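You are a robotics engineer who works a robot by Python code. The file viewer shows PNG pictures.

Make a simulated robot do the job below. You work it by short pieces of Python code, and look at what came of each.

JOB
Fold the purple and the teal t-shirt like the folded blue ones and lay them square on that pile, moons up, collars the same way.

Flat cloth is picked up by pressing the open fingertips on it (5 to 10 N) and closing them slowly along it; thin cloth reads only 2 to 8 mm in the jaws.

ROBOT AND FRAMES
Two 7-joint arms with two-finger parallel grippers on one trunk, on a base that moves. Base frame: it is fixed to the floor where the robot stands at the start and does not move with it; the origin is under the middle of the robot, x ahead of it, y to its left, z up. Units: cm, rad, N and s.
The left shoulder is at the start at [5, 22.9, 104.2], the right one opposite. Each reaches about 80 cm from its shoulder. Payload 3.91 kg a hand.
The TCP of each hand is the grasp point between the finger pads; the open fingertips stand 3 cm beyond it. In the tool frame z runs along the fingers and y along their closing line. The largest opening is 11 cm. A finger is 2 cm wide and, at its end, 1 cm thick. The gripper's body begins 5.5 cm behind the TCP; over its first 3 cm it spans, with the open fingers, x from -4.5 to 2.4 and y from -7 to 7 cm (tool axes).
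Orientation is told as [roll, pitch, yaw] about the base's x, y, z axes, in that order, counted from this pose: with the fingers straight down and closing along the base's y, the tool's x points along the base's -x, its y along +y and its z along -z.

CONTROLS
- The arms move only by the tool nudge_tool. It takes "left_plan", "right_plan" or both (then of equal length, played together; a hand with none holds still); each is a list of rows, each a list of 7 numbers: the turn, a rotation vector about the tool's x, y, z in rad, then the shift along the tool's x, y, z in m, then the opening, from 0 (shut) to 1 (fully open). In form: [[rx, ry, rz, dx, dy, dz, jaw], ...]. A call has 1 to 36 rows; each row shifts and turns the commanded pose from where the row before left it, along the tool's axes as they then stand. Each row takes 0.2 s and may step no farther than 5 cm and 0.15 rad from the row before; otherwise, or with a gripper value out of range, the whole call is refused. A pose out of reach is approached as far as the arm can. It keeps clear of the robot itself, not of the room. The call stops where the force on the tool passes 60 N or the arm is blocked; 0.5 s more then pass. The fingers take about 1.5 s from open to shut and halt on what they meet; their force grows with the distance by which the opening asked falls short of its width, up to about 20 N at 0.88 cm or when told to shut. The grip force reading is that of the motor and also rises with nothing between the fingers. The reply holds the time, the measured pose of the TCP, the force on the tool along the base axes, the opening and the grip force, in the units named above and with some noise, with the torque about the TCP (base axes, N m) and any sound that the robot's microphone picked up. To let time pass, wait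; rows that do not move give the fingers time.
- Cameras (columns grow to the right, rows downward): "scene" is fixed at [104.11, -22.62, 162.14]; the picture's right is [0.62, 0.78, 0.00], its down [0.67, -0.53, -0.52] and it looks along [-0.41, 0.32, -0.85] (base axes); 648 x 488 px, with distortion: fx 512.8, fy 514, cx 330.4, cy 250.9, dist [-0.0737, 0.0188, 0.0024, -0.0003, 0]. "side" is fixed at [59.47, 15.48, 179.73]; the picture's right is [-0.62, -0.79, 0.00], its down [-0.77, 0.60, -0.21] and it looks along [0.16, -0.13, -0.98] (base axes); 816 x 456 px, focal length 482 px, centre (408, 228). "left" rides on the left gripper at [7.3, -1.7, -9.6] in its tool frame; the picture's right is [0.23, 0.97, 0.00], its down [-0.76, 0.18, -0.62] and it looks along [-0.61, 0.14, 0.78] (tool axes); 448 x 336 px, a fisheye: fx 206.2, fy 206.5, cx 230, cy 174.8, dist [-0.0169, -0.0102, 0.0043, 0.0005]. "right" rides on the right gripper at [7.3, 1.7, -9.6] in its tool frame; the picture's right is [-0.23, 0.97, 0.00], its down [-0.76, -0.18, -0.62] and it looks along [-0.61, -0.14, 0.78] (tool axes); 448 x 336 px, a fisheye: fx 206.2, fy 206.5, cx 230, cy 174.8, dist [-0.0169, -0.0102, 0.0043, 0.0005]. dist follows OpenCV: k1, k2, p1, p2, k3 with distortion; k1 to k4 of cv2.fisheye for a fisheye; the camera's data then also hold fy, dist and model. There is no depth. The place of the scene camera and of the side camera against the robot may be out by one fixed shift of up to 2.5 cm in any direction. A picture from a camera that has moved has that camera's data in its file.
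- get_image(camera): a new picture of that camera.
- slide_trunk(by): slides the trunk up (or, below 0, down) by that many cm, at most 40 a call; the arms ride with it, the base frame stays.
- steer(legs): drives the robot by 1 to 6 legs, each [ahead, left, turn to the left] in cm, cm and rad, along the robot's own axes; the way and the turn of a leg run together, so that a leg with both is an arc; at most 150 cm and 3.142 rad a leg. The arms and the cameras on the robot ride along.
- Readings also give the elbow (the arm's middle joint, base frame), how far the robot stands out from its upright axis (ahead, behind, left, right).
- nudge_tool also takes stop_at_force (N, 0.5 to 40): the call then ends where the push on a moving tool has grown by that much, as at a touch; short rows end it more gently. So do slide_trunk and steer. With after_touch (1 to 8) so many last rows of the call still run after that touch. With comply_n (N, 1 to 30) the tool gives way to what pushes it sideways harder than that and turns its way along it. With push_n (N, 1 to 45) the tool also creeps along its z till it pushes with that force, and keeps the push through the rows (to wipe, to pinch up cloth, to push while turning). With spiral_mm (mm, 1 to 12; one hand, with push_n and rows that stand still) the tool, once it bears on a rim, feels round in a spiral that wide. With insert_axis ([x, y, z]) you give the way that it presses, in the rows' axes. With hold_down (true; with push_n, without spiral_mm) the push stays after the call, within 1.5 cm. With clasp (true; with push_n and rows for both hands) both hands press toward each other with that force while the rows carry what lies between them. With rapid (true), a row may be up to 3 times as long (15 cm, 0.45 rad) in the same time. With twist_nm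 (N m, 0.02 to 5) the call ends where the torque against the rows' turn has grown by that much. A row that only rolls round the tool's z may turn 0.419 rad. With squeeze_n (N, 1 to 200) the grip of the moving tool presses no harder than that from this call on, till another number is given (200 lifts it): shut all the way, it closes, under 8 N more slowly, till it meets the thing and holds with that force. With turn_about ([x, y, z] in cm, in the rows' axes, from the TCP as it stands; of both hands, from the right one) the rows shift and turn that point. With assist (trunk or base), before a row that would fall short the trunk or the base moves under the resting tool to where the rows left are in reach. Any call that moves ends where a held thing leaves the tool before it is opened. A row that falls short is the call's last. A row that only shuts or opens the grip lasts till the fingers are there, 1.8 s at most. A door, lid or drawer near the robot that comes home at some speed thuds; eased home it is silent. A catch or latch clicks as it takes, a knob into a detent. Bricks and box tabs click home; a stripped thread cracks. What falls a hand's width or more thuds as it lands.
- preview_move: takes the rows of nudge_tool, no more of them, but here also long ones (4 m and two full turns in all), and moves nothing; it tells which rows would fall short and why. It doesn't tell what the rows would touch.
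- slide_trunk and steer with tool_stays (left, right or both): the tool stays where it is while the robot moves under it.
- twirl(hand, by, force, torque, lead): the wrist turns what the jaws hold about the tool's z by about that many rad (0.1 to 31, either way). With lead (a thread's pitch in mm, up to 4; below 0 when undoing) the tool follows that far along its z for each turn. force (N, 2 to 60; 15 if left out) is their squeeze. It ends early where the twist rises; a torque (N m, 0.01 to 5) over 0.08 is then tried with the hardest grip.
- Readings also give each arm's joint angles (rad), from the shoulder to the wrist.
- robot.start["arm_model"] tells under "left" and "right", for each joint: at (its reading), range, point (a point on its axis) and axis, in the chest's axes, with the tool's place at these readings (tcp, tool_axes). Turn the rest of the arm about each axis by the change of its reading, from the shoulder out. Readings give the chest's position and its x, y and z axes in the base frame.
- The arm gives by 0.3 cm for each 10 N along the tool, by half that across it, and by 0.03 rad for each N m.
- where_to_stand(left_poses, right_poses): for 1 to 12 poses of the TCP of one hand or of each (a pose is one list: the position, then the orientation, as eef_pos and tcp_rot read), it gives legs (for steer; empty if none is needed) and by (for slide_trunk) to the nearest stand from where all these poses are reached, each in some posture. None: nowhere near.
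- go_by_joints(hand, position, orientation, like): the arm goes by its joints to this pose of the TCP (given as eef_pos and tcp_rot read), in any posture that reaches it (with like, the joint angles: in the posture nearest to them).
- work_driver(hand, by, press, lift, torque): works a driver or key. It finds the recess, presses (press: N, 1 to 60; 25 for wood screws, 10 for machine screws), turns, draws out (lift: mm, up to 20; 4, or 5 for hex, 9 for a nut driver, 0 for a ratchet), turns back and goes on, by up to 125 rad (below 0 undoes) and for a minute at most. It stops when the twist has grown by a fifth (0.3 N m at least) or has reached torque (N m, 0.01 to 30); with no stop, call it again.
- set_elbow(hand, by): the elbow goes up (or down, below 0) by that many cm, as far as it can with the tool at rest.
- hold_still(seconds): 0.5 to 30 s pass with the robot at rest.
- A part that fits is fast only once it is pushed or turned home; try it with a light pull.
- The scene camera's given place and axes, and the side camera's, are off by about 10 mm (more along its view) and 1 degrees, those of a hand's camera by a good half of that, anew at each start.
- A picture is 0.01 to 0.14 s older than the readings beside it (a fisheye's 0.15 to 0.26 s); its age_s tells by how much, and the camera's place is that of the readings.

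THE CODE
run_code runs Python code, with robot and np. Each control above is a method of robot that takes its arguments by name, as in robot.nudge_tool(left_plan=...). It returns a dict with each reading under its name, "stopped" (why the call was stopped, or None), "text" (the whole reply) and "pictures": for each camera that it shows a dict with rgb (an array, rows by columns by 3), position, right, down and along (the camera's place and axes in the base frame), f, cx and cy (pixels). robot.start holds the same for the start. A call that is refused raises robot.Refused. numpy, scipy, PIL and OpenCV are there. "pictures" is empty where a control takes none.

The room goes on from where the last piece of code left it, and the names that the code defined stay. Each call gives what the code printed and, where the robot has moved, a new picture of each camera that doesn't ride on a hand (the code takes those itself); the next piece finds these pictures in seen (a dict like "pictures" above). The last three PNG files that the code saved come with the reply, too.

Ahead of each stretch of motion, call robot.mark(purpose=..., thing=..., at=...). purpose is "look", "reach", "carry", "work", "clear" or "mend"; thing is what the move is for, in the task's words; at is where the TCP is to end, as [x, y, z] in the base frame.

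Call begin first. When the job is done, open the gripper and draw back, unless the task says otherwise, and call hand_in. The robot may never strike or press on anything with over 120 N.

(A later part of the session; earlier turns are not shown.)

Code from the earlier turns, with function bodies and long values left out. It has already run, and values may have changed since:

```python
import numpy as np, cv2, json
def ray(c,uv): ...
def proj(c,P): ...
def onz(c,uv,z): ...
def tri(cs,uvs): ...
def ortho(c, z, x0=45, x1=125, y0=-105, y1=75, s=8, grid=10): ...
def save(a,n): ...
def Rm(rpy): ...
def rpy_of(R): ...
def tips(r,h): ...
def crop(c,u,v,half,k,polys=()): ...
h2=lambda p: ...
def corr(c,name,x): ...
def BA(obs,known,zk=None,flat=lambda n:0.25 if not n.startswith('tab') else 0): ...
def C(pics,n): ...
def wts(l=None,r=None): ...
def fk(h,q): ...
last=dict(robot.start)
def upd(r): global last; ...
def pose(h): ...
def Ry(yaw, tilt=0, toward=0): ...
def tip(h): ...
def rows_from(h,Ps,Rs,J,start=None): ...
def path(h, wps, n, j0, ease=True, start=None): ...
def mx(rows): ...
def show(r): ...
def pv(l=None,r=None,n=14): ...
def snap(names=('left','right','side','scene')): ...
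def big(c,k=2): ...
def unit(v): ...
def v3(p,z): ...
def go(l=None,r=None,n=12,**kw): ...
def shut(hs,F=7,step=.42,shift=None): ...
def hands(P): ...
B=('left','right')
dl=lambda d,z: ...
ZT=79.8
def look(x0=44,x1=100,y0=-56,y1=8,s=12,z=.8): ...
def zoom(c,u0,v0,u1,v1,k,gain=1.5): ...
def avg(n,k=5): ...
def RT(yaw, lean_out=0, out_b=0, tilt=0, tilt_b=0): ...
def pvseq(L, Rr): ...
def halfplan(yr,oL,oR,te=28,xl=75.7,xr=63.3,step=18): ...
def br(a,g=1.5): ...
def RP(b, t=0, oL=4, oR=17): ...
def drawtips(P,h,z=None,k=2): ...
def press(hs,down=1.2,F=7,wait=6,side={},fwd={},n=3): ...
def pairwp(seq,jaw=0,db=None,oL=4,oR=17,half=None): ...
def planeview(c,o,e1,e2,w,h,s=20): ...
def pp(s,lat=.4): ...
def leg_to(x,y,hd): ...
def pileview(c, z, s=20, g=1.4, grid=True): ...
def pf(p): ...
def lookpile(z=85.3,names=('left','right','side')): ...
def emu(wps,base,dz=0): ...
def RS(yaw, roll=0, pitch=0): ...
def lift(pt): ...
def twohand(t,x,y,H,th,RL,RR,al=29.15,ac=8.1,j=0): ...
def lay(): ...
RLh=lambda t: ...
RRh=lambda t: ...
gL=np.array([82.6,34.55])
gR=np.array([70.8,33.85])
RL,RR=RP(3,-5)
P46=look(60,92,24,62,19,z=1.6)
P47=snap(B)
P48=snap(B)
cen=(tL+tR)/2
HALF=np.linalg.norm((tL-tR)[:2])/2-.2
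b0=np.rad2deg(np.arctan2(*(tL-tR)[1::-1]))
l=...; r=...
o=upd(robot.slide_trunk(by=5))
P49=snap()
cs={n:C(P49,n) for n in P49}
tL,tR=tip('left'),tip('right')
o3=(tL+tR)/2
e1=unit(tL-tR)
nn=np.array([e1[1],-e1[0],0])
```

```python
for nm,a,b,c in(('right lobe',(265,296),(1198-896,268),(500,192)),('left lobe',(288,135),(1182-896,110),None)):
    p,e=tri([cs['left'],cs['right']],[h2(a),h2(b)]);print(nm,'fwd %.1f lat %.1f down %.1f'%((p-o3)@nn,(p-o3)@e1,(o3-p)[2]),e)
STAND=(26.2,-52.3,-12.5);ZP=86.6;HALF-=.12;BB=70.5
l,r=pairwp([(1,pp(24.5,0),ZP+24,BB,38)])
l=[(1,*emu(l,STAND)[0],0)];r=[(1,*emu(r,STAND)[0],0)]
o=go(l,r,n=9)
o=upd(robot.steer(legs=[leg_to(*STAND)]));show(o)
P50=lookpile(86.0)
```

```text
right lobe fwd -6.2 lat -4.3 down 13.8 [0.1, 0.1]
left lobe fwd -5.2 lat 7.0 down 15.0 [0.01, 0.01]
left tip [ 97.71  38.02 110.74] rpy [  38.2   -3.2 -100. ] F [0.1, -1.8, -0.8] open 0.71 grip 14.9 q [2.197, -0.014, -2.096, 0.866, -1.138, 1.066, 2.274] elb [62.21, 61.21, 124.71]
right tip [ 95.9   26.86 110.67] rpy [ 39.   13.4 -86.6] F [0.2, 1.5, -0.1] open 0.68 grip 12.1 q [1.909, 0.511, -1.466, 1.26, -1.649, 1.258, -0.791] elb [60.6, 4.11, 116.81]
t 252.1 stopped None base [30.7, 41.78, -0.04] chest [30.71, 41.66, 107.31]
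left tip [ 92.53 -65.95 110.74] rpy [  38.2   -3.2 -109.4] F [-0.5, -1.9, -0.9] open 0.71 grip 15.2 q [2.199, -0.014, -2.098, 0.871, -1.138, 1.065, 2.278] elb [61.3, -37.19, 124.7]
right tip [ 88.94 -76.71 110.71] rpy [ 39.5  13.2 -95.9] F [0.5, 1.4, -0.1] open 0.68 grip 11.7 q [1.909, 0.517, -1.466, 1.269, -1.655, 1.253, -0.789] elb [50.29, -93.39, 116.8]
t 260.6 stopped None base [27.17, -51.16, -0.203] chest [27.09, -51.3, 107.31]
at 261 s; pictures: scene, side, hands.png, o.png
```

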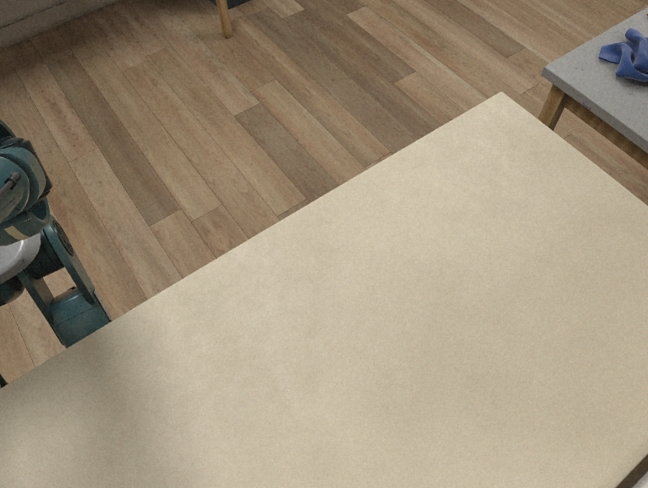

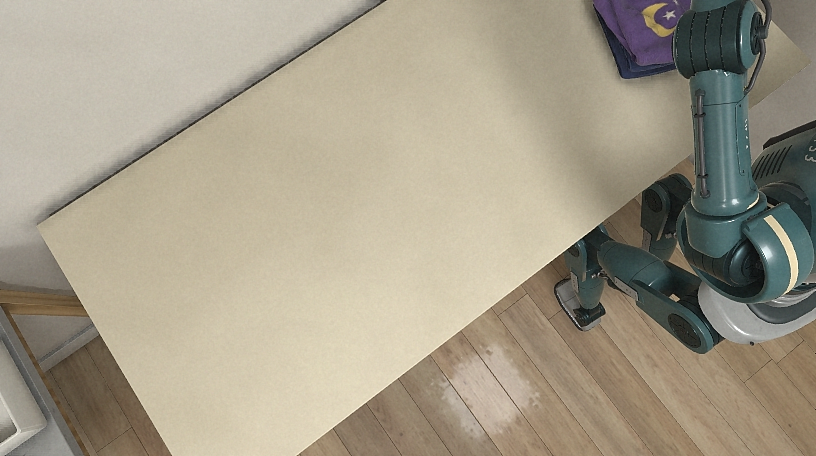

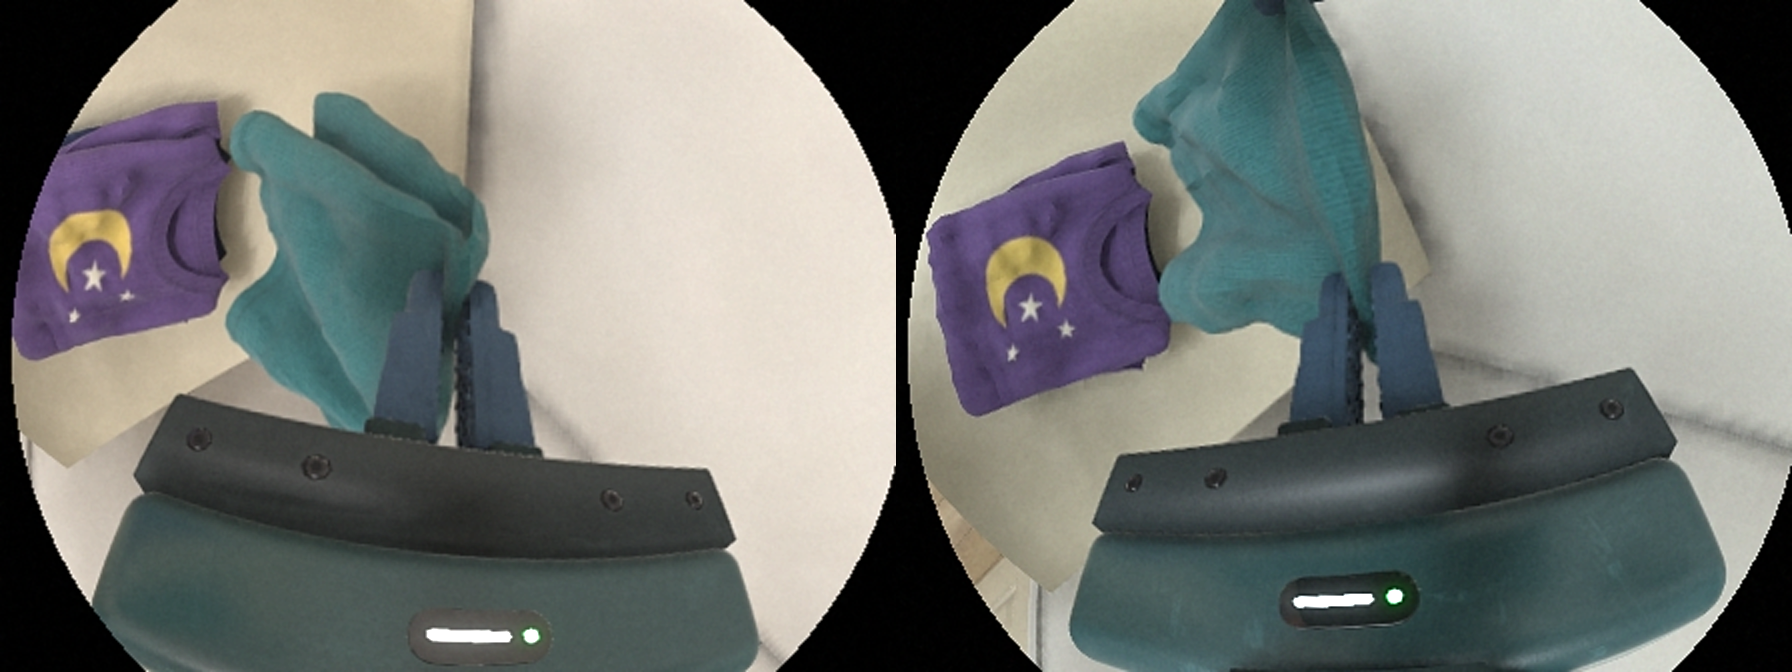

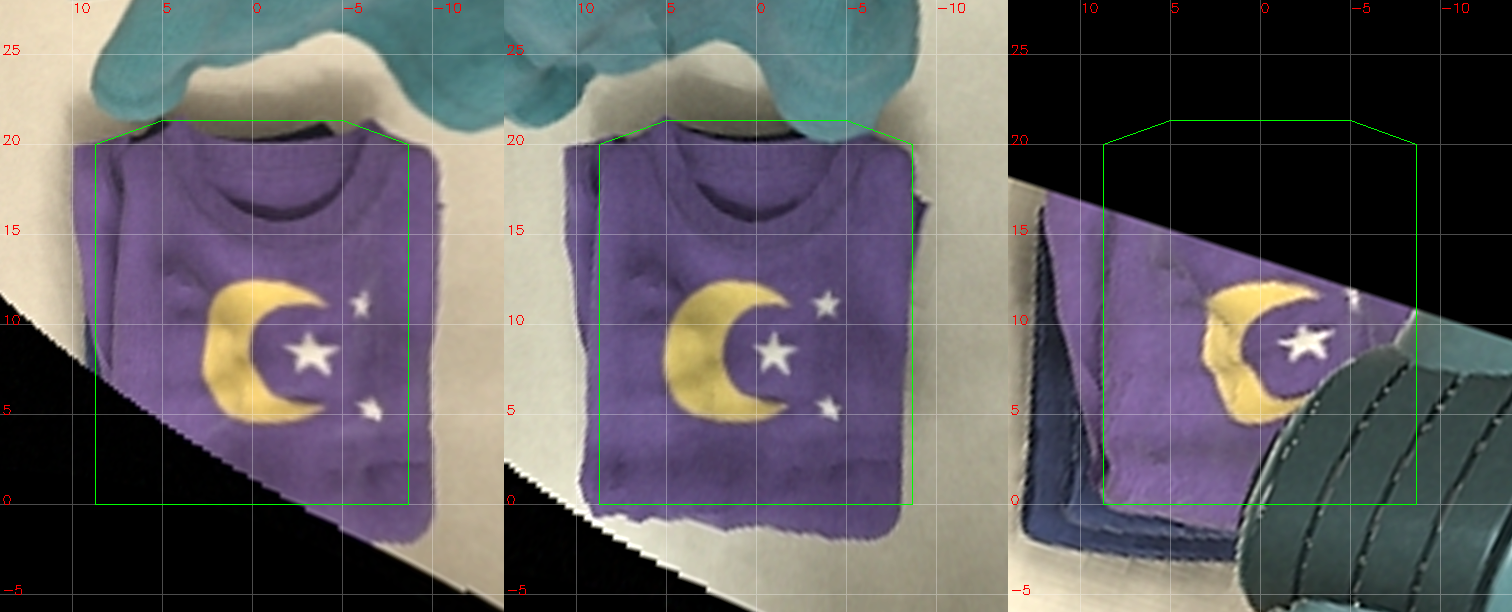

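```python
ZP=86.5;HALF-=.1
l,r=pairwp([(.17,pp(26.6,0),ZP+18.5,BB,40),(.3,pp(25.4,0),ZP+15.2,BB,40),(.5,pp(20,0),ZP+12.2,BB,40),(.75,pp(12.5,0),ZP+8,BB,38),(1,pp(5.8,0),ZP+4.8,BB,35)])
l2,r2=pairwp([(1,pp(2,0),ZP+3,69,31),(1,pp(-.5,0),ZP+6,69,24)])
print(pvseq([(w[1],w[2]) for w in l+l2],[(w[1],w[2]) for w in r+r2]))
o=go(l,r,n=24)
P51=lookpile(88.5)
```

```text
every row is in reach
left tip [ 74.02 -61.39  91.34] rpy [  35.2   -3.2 -109.5] F [0.5, -0.5, -0.4] open 0.71 grip 14.5 q [1.258, 0.309, -1.19, 1.977, -2.361, 1.758, 2.857] elb [66.5, -28.29, 98.7]
right tip [ 70.22 -71.93  91.34] rpy [ 36.2  14.1 -97.5] F [0.4, -0.1, 0.2] open 0.68 grip 12.5 q [1.669, 0.888, -1.63, 2.267, -2.101, 1.194, -0.065] elb [43.2, -101.3, 109.21]
t 268.0 stopped None base [27.17, -51.17, -0.205] chest [27.08, -51.32, 107.3]
at 269 s; pictures: scene, side, hands.png, o.png
```

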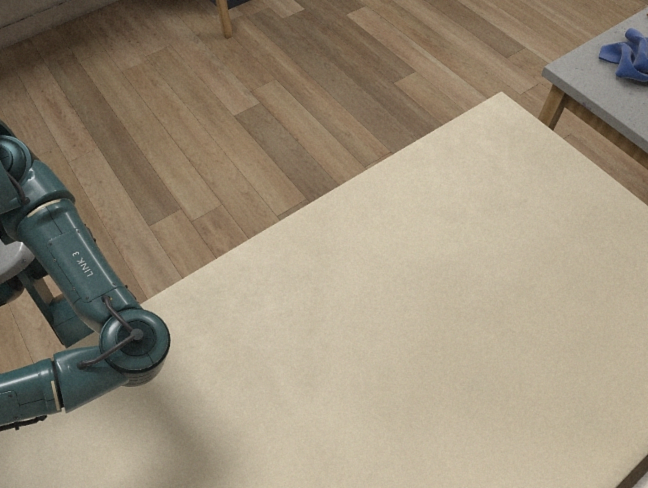

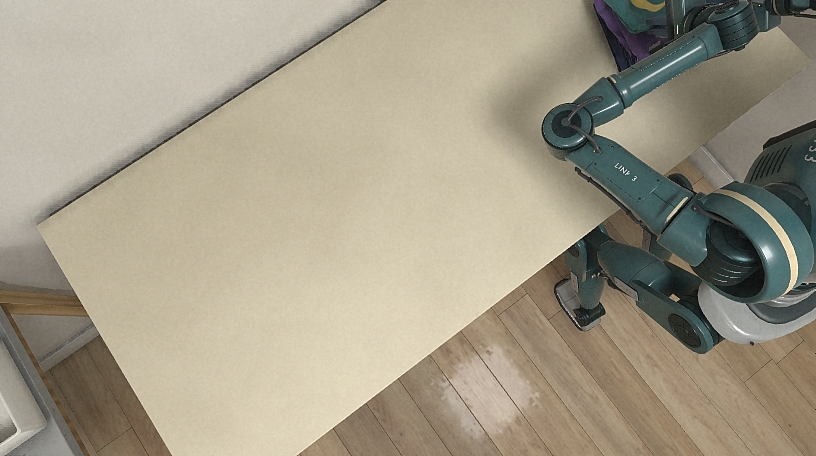

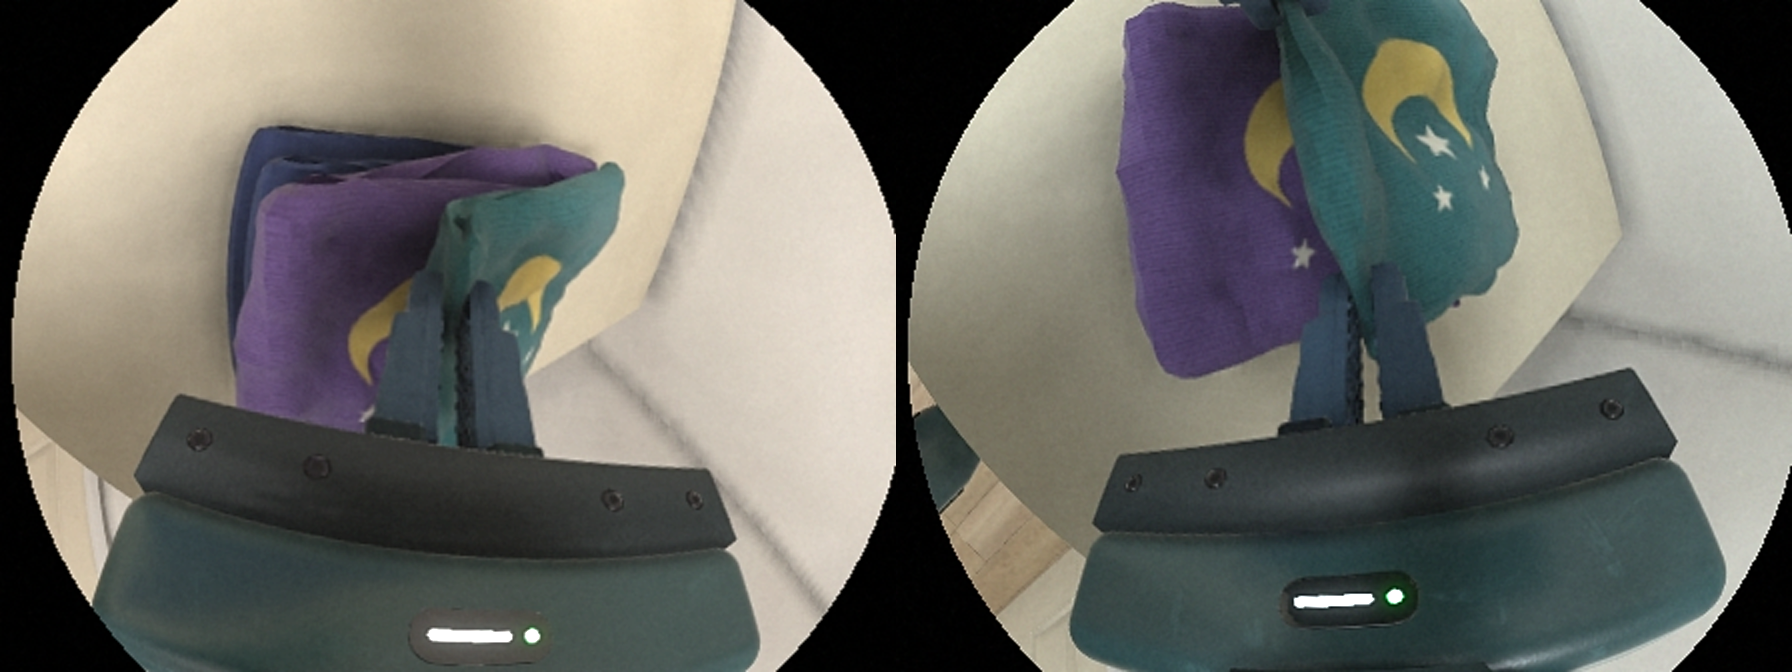

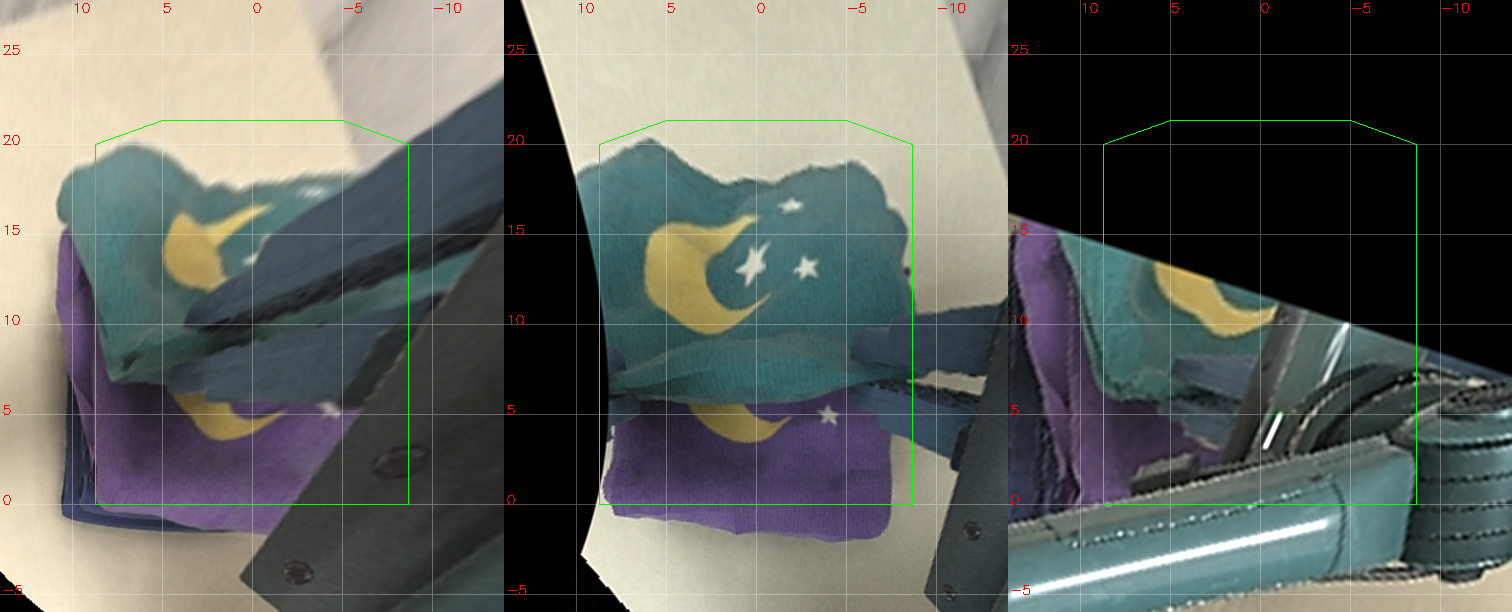

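```python
l,r=pairwp([(1,pp(2.7,0),ZP+3.6,69.3,32)])
o=go(l,r,n=7)
P52=lookpile(88.8)
```

```text
left tip [ 71.16 -60.35  90.05] rpy [  32.1   -3.3 -110.8] F [0.3, -0.3, -0.2] open 0.71 grip 14.9 q [1.222, 0.326, -1.185, 2.059, -2.321, 1.798, 2.887] elb [66.09, -27.71, 97.79]
right tip [ 67.27 -70.67  90.13] rpy [ 33.3  14.3 -99. ] F [0.4, -0.1, 0.2] open 0.68 grip 12.0 q [1.649, 0.878, -1.628, 2.346, -2.101, 1.251, 0.026] elb [43.59, -101.2, 108.9]
t 270.7 stopped None base [27.17, -51.17, -0.205] chest [27.08, -51.32, 107.3]
at 271 s; pictures: scene, side, hands.png, o.png
```

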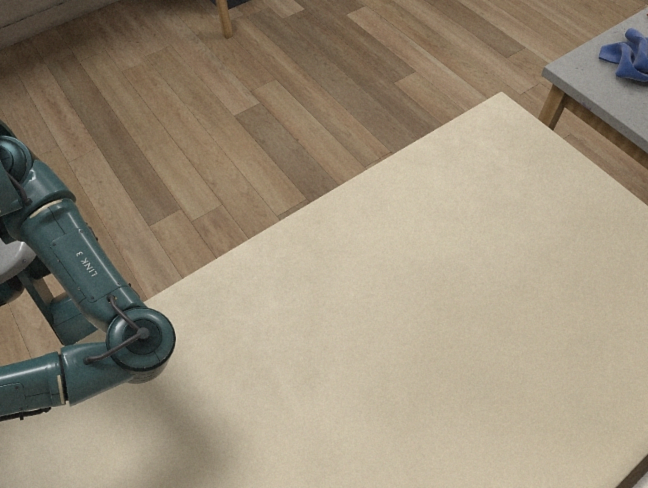

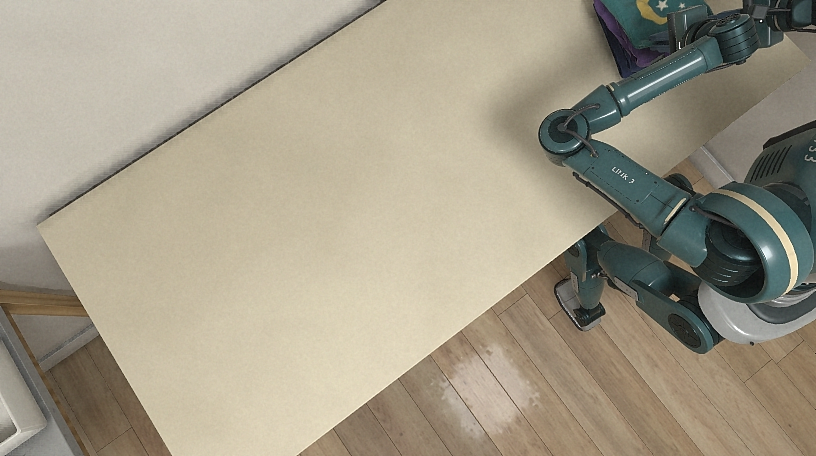

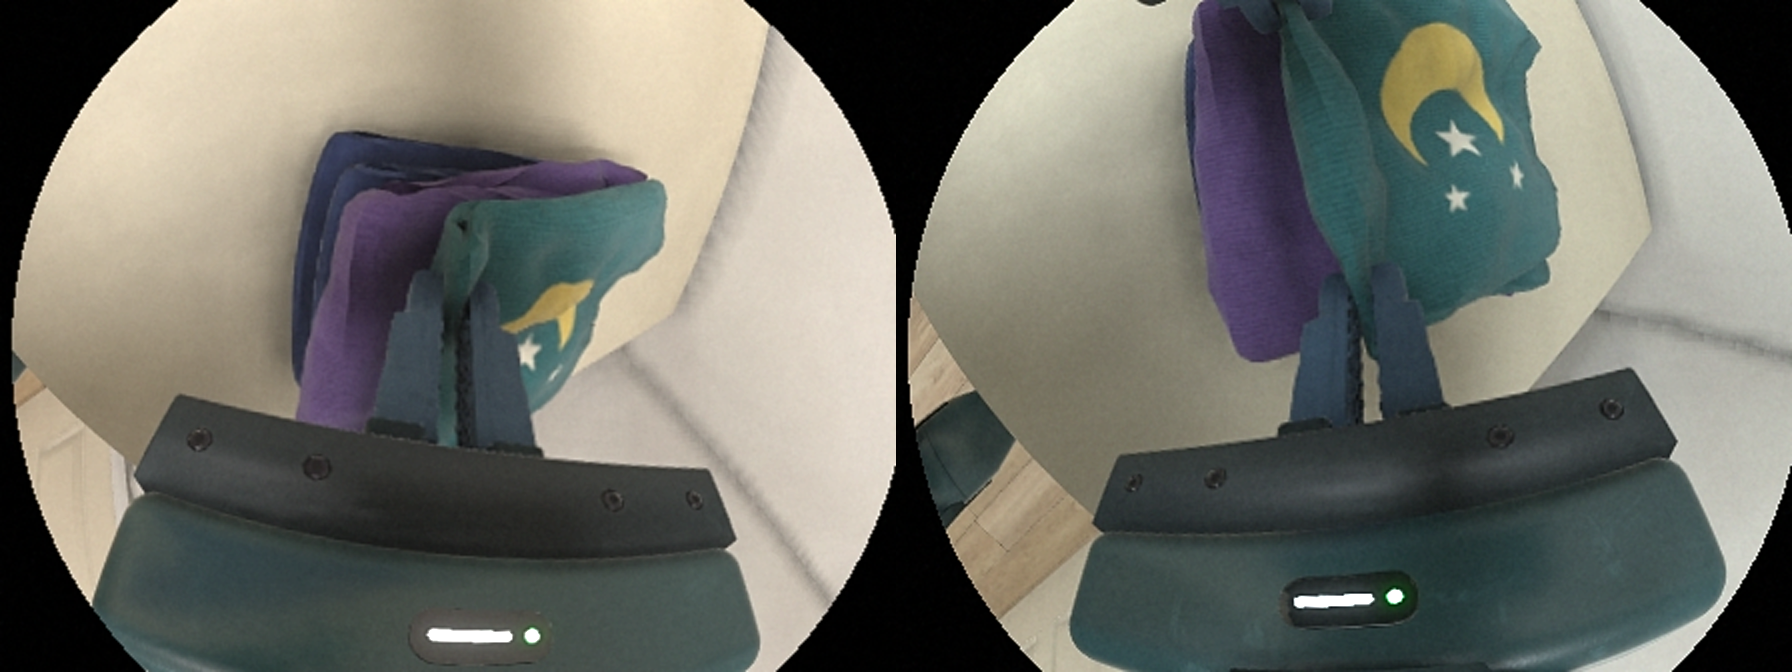

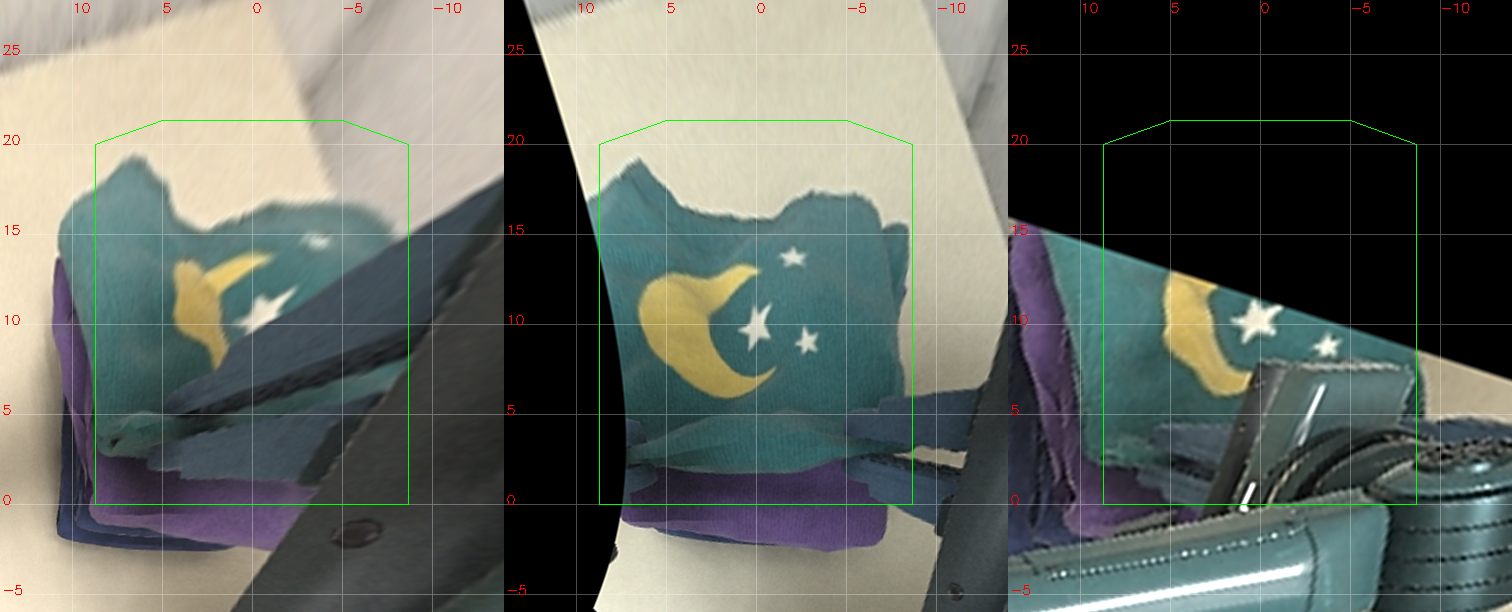

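```python
lookpile(89)
```

```text
at 273 s; pictures: hands.png, o.png
```

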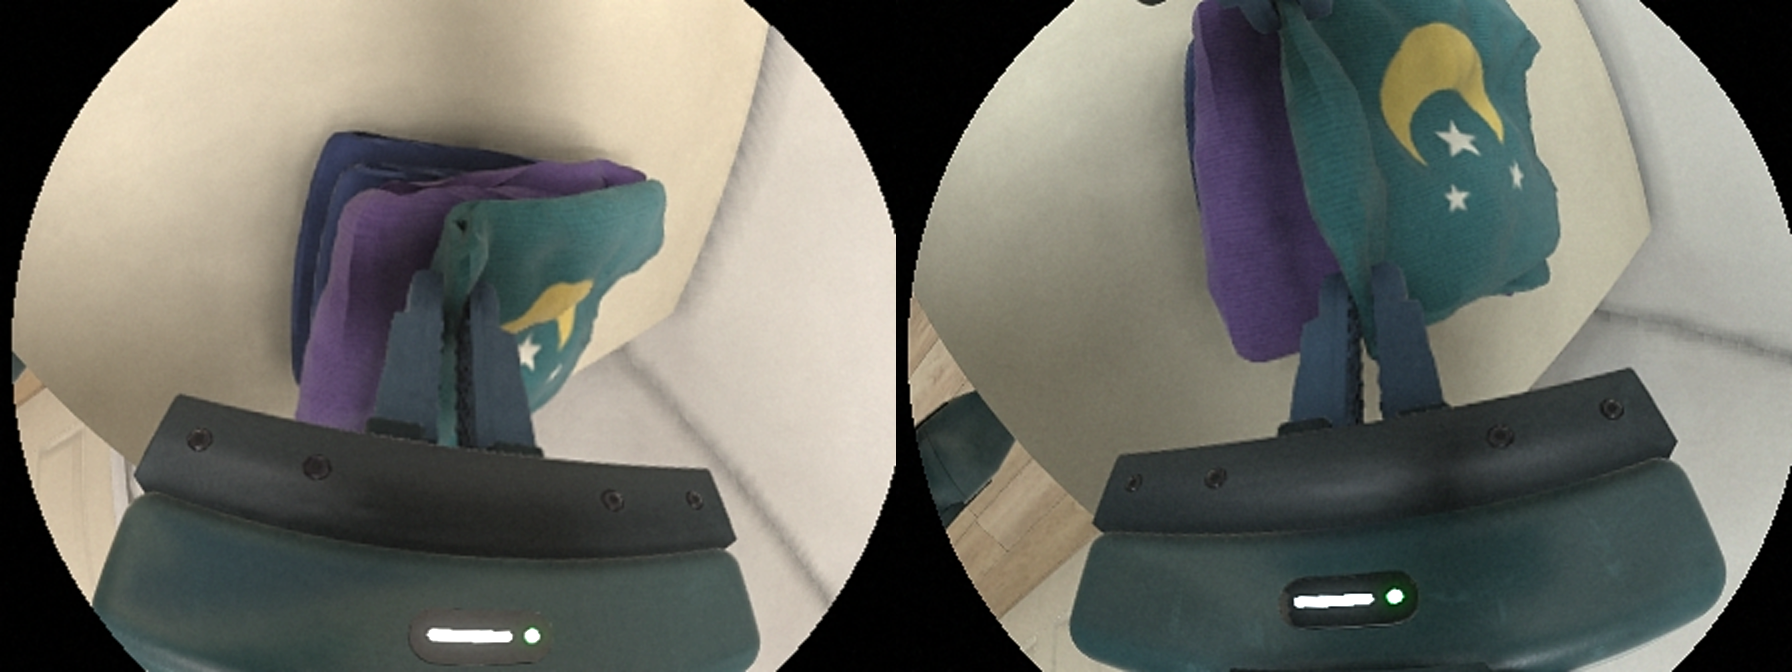

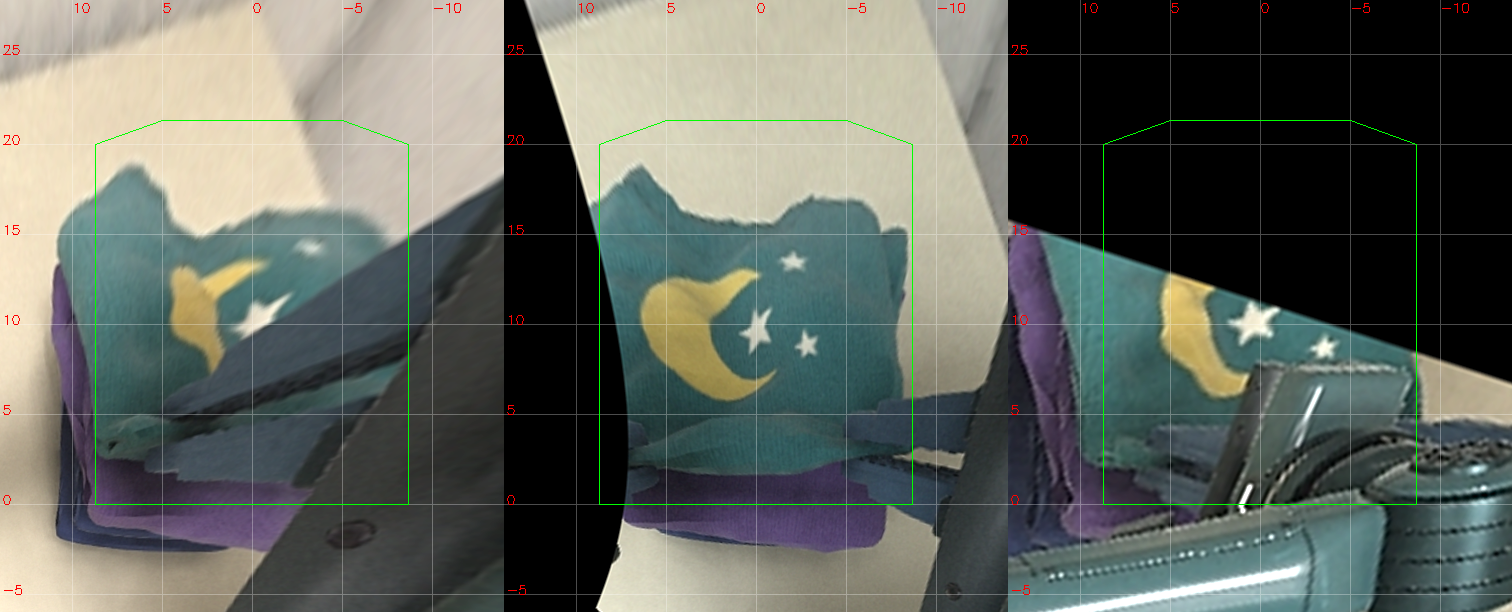

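```python
robot.mark(purpose="carry",thing="teal t-shirt",at=[float(pp(1.3,-.3)[0]),float(pp(1.3,-.3)[1]),92.0])
l,r=pairwp([(1,pp(1.3,-.3),ZP+3.2,66.8,31)]); go(l,r,n=5)
P53=lookpile(89)
```

```text
left tip [ 70.04 -60.13  89.8 ] rpy [  31.2   -3.5 -113. ] F [0.4, -0.5, -0.3] open 0.71 grip 15.1 q [1.211, 0.337, -1.18, 2.091, -2.299, 1.794, 2.873] elb [66.0, -27.4, 97.48]
right tip [ 65.63 -70.38  89.64] rpy [  32.2   14.3 -102.3] F [0.6, -0.1, 0.2] open 0.68 grip 12.7 q [1.642, 0.864, -1.628, 2.395, -2.115, 1.312, 0.127] elb [43.89, -100.99, 108.7]
t 274.6 stopped None base [27.17, -51.17, -0.205] chest [27.08, -51.31, 107.3]
at 275 s; pictures: scene, side, hands.png, o.png
```

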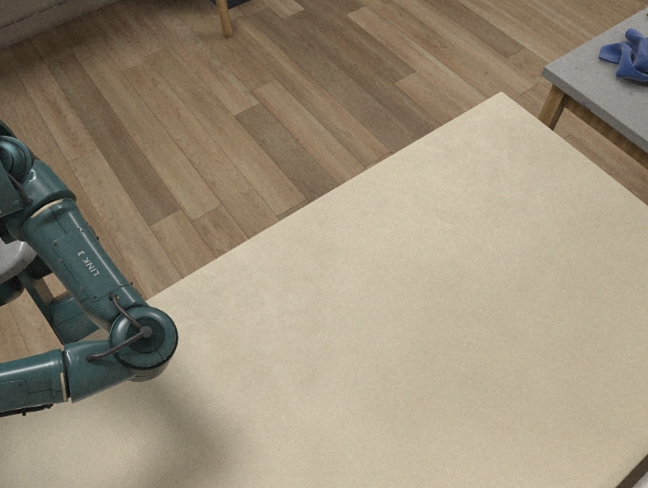

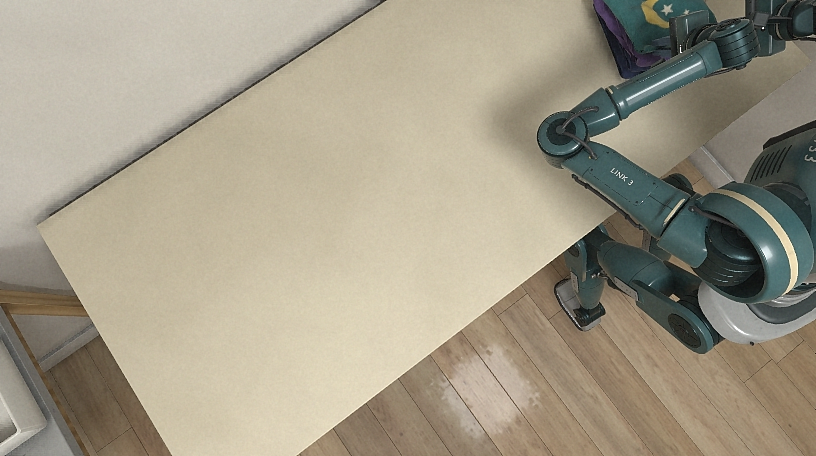

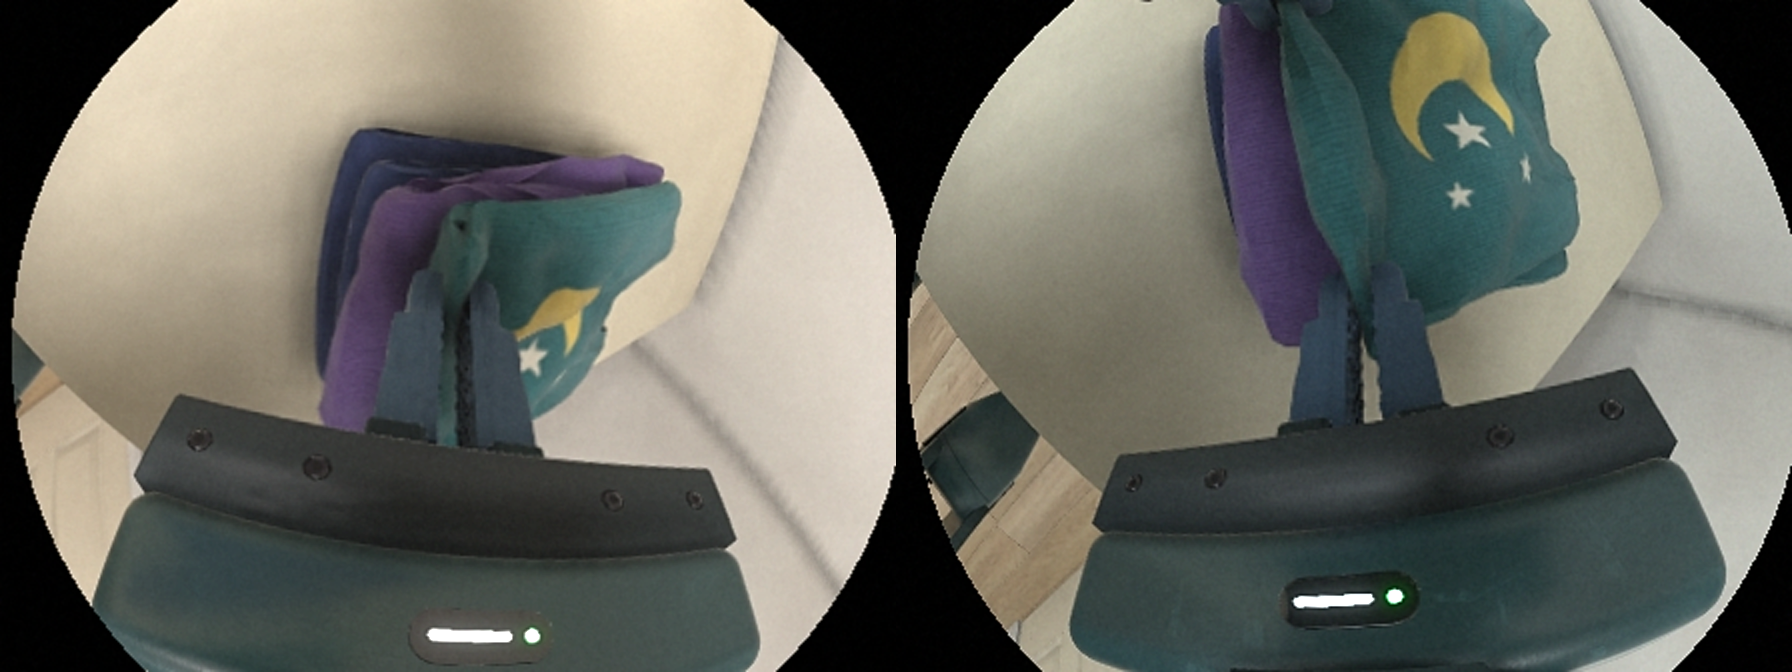

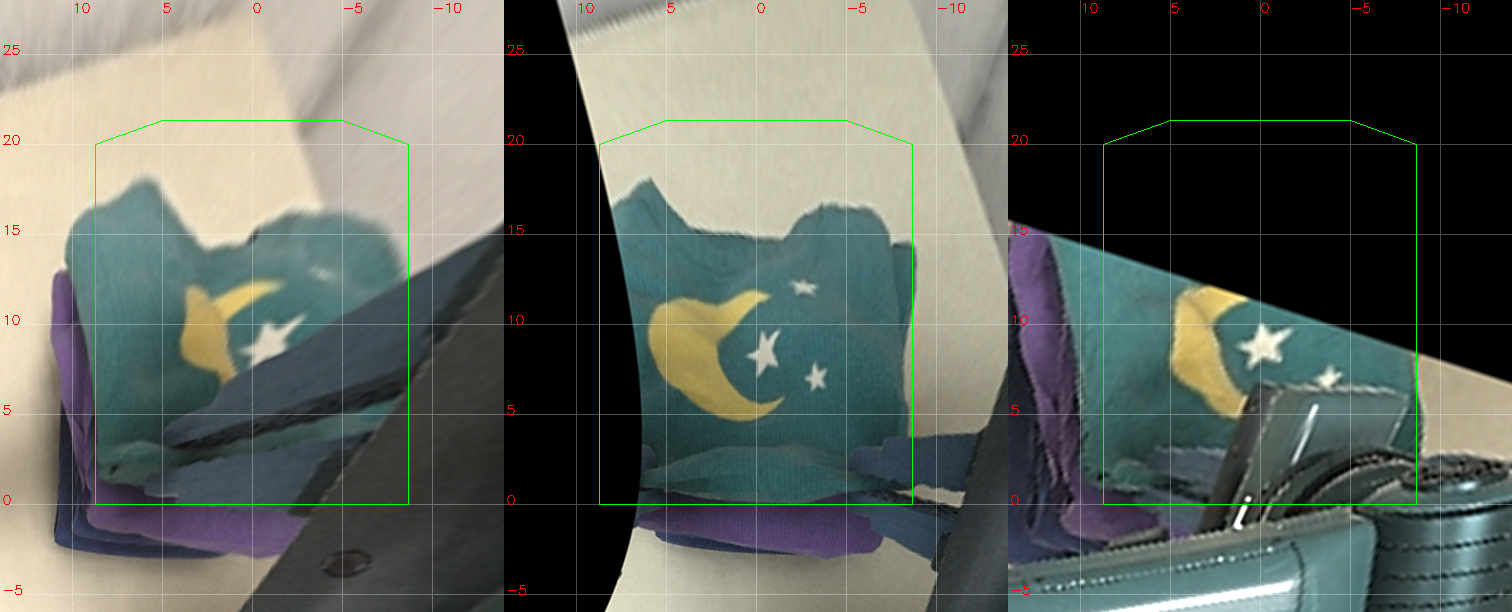

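```python
s,lat,b=1.3,-.3,66.8
robot.mark(purpose="clear",thing="teal t-shirt",at=[float(pp(s-2.4,lat)[0]),float(pp(s-2.4,lat)[1]),ZP+17])
l,r=pairwp([(.3,pp(s-.3,lat),ZP+3.3,b,31,.3),(.55,pp(s-2.0,lat),ZP+6,b,24,.36),(1,pp(s-1.6,lat),ZP+15,b,8,.36)])
go(l,r,n=12,ease=False)
P54=lookpile(89)
```

```text
left tip [ 68.51 -59.69 101.47] rpy [   7.7   -4.2 -111.9] F [0.3, -0.4, -0.5] open 3.88 grip 0.0 q [1.703, 0.286, -1.215, 1.698, -1.496, 1.831, 2.834] elb [67.31, -29.21, 112.0]
right tip [ 64.1  -69.92 101.54] rpy [   8.2   16.9 -108.6] F [0.0, -0.2, 0.3] open 3.84 grip 0.0 q [1.869, 0.808, -1.393, 2.046, -1.297, 1.506, -0.136] elb [44.3, -99.79, 114.4]
t 278.0 stopped None base [27.17, -51.17, -0.205] chest [27.09, -51.31, 107.32]
at 278 s; pictures: scene, side, hands.png, o.png
```

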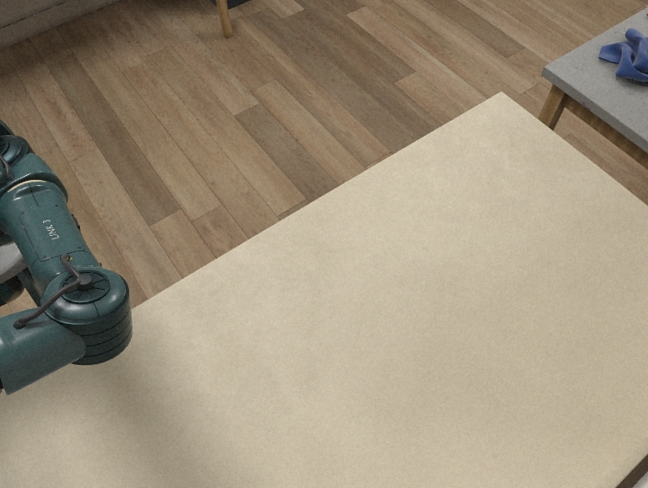

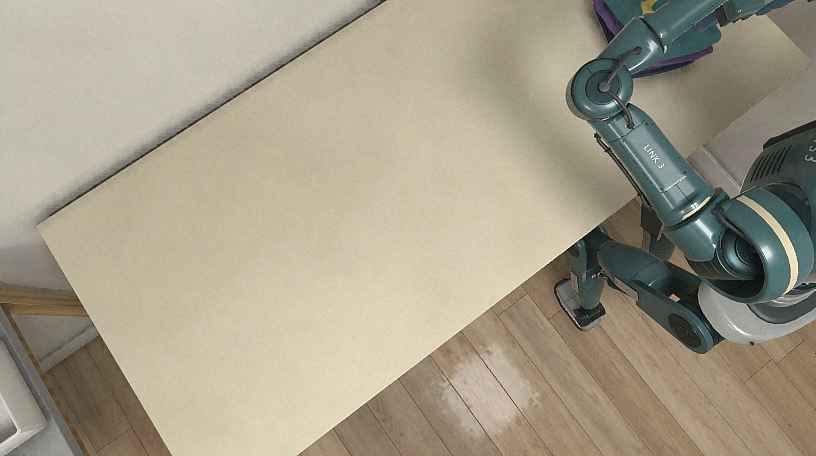

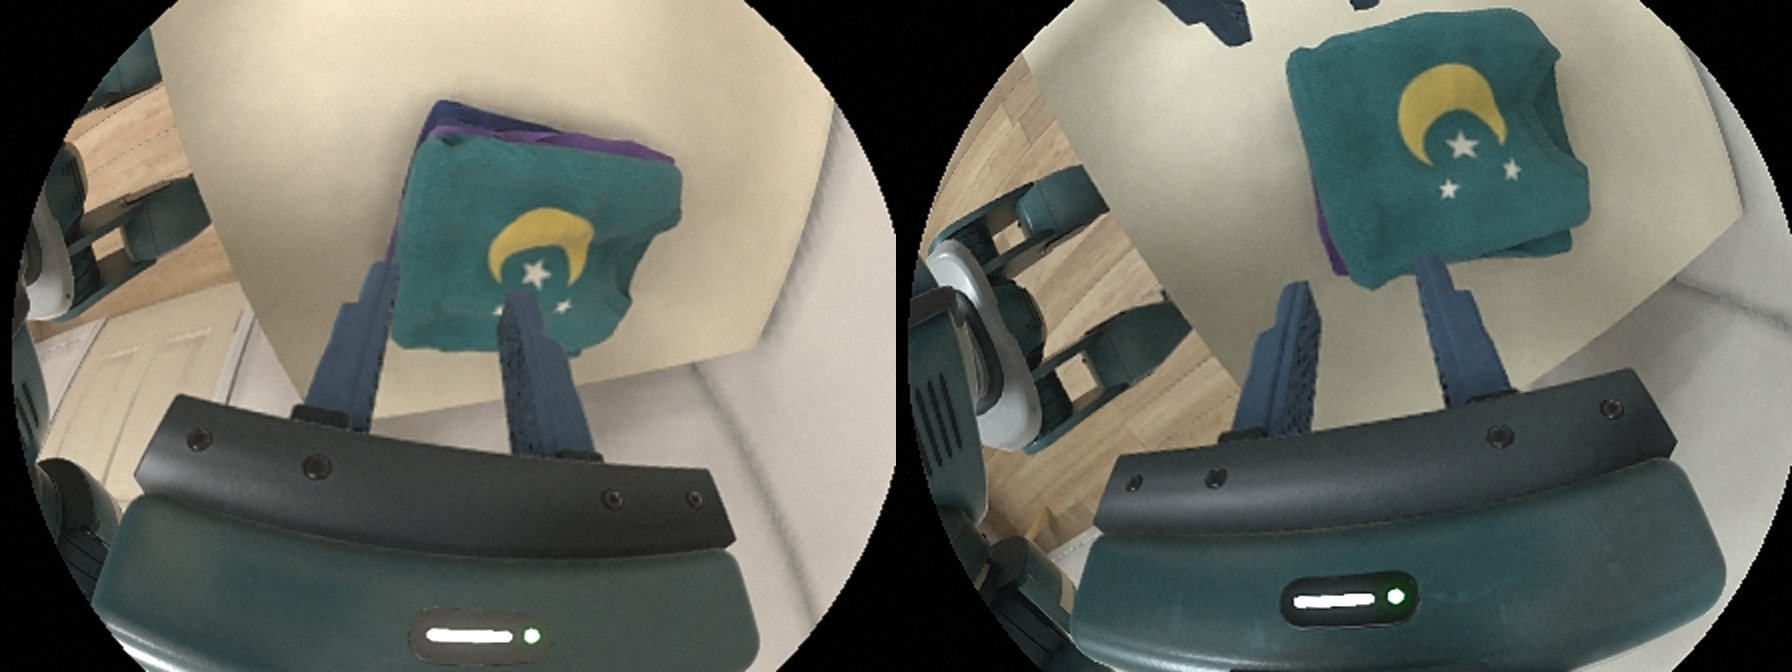

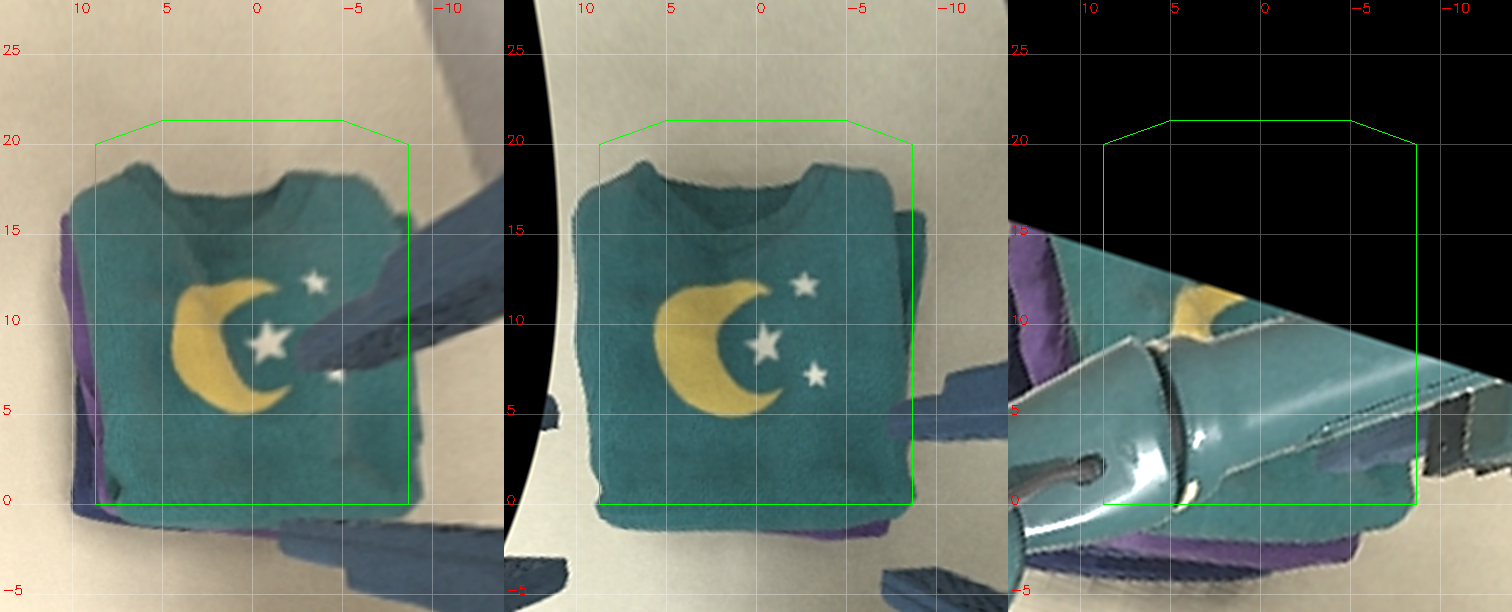

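```python
PP={n:avg(n,6) for n in ('left','right','side')}
import cv2
a=PP['left']['rgb'][30:200,170:360]; b_=PP['right']['rgb'][0:170,175:365]
A=cv2.resize(a,None,fx=4.5,fy=4.5,interpolation=cv2.INTER_CUBIC);B=cv2.resize(b_,None,fx=4.5,fy=4.5,interpolation=cv2.INTER_CUBIC)
save(br(np.hstack([A,B]),1.5),'z.png')
S=cv2.resize(PP['side']['rgb'][0:110,570:780],None,fx=5,fy=5,interpolation=cv2.INTER_CUBIC)
save(br(S,1.5),'s.png')
```

```text
at 278 s; pictures: z.png, s.png
```

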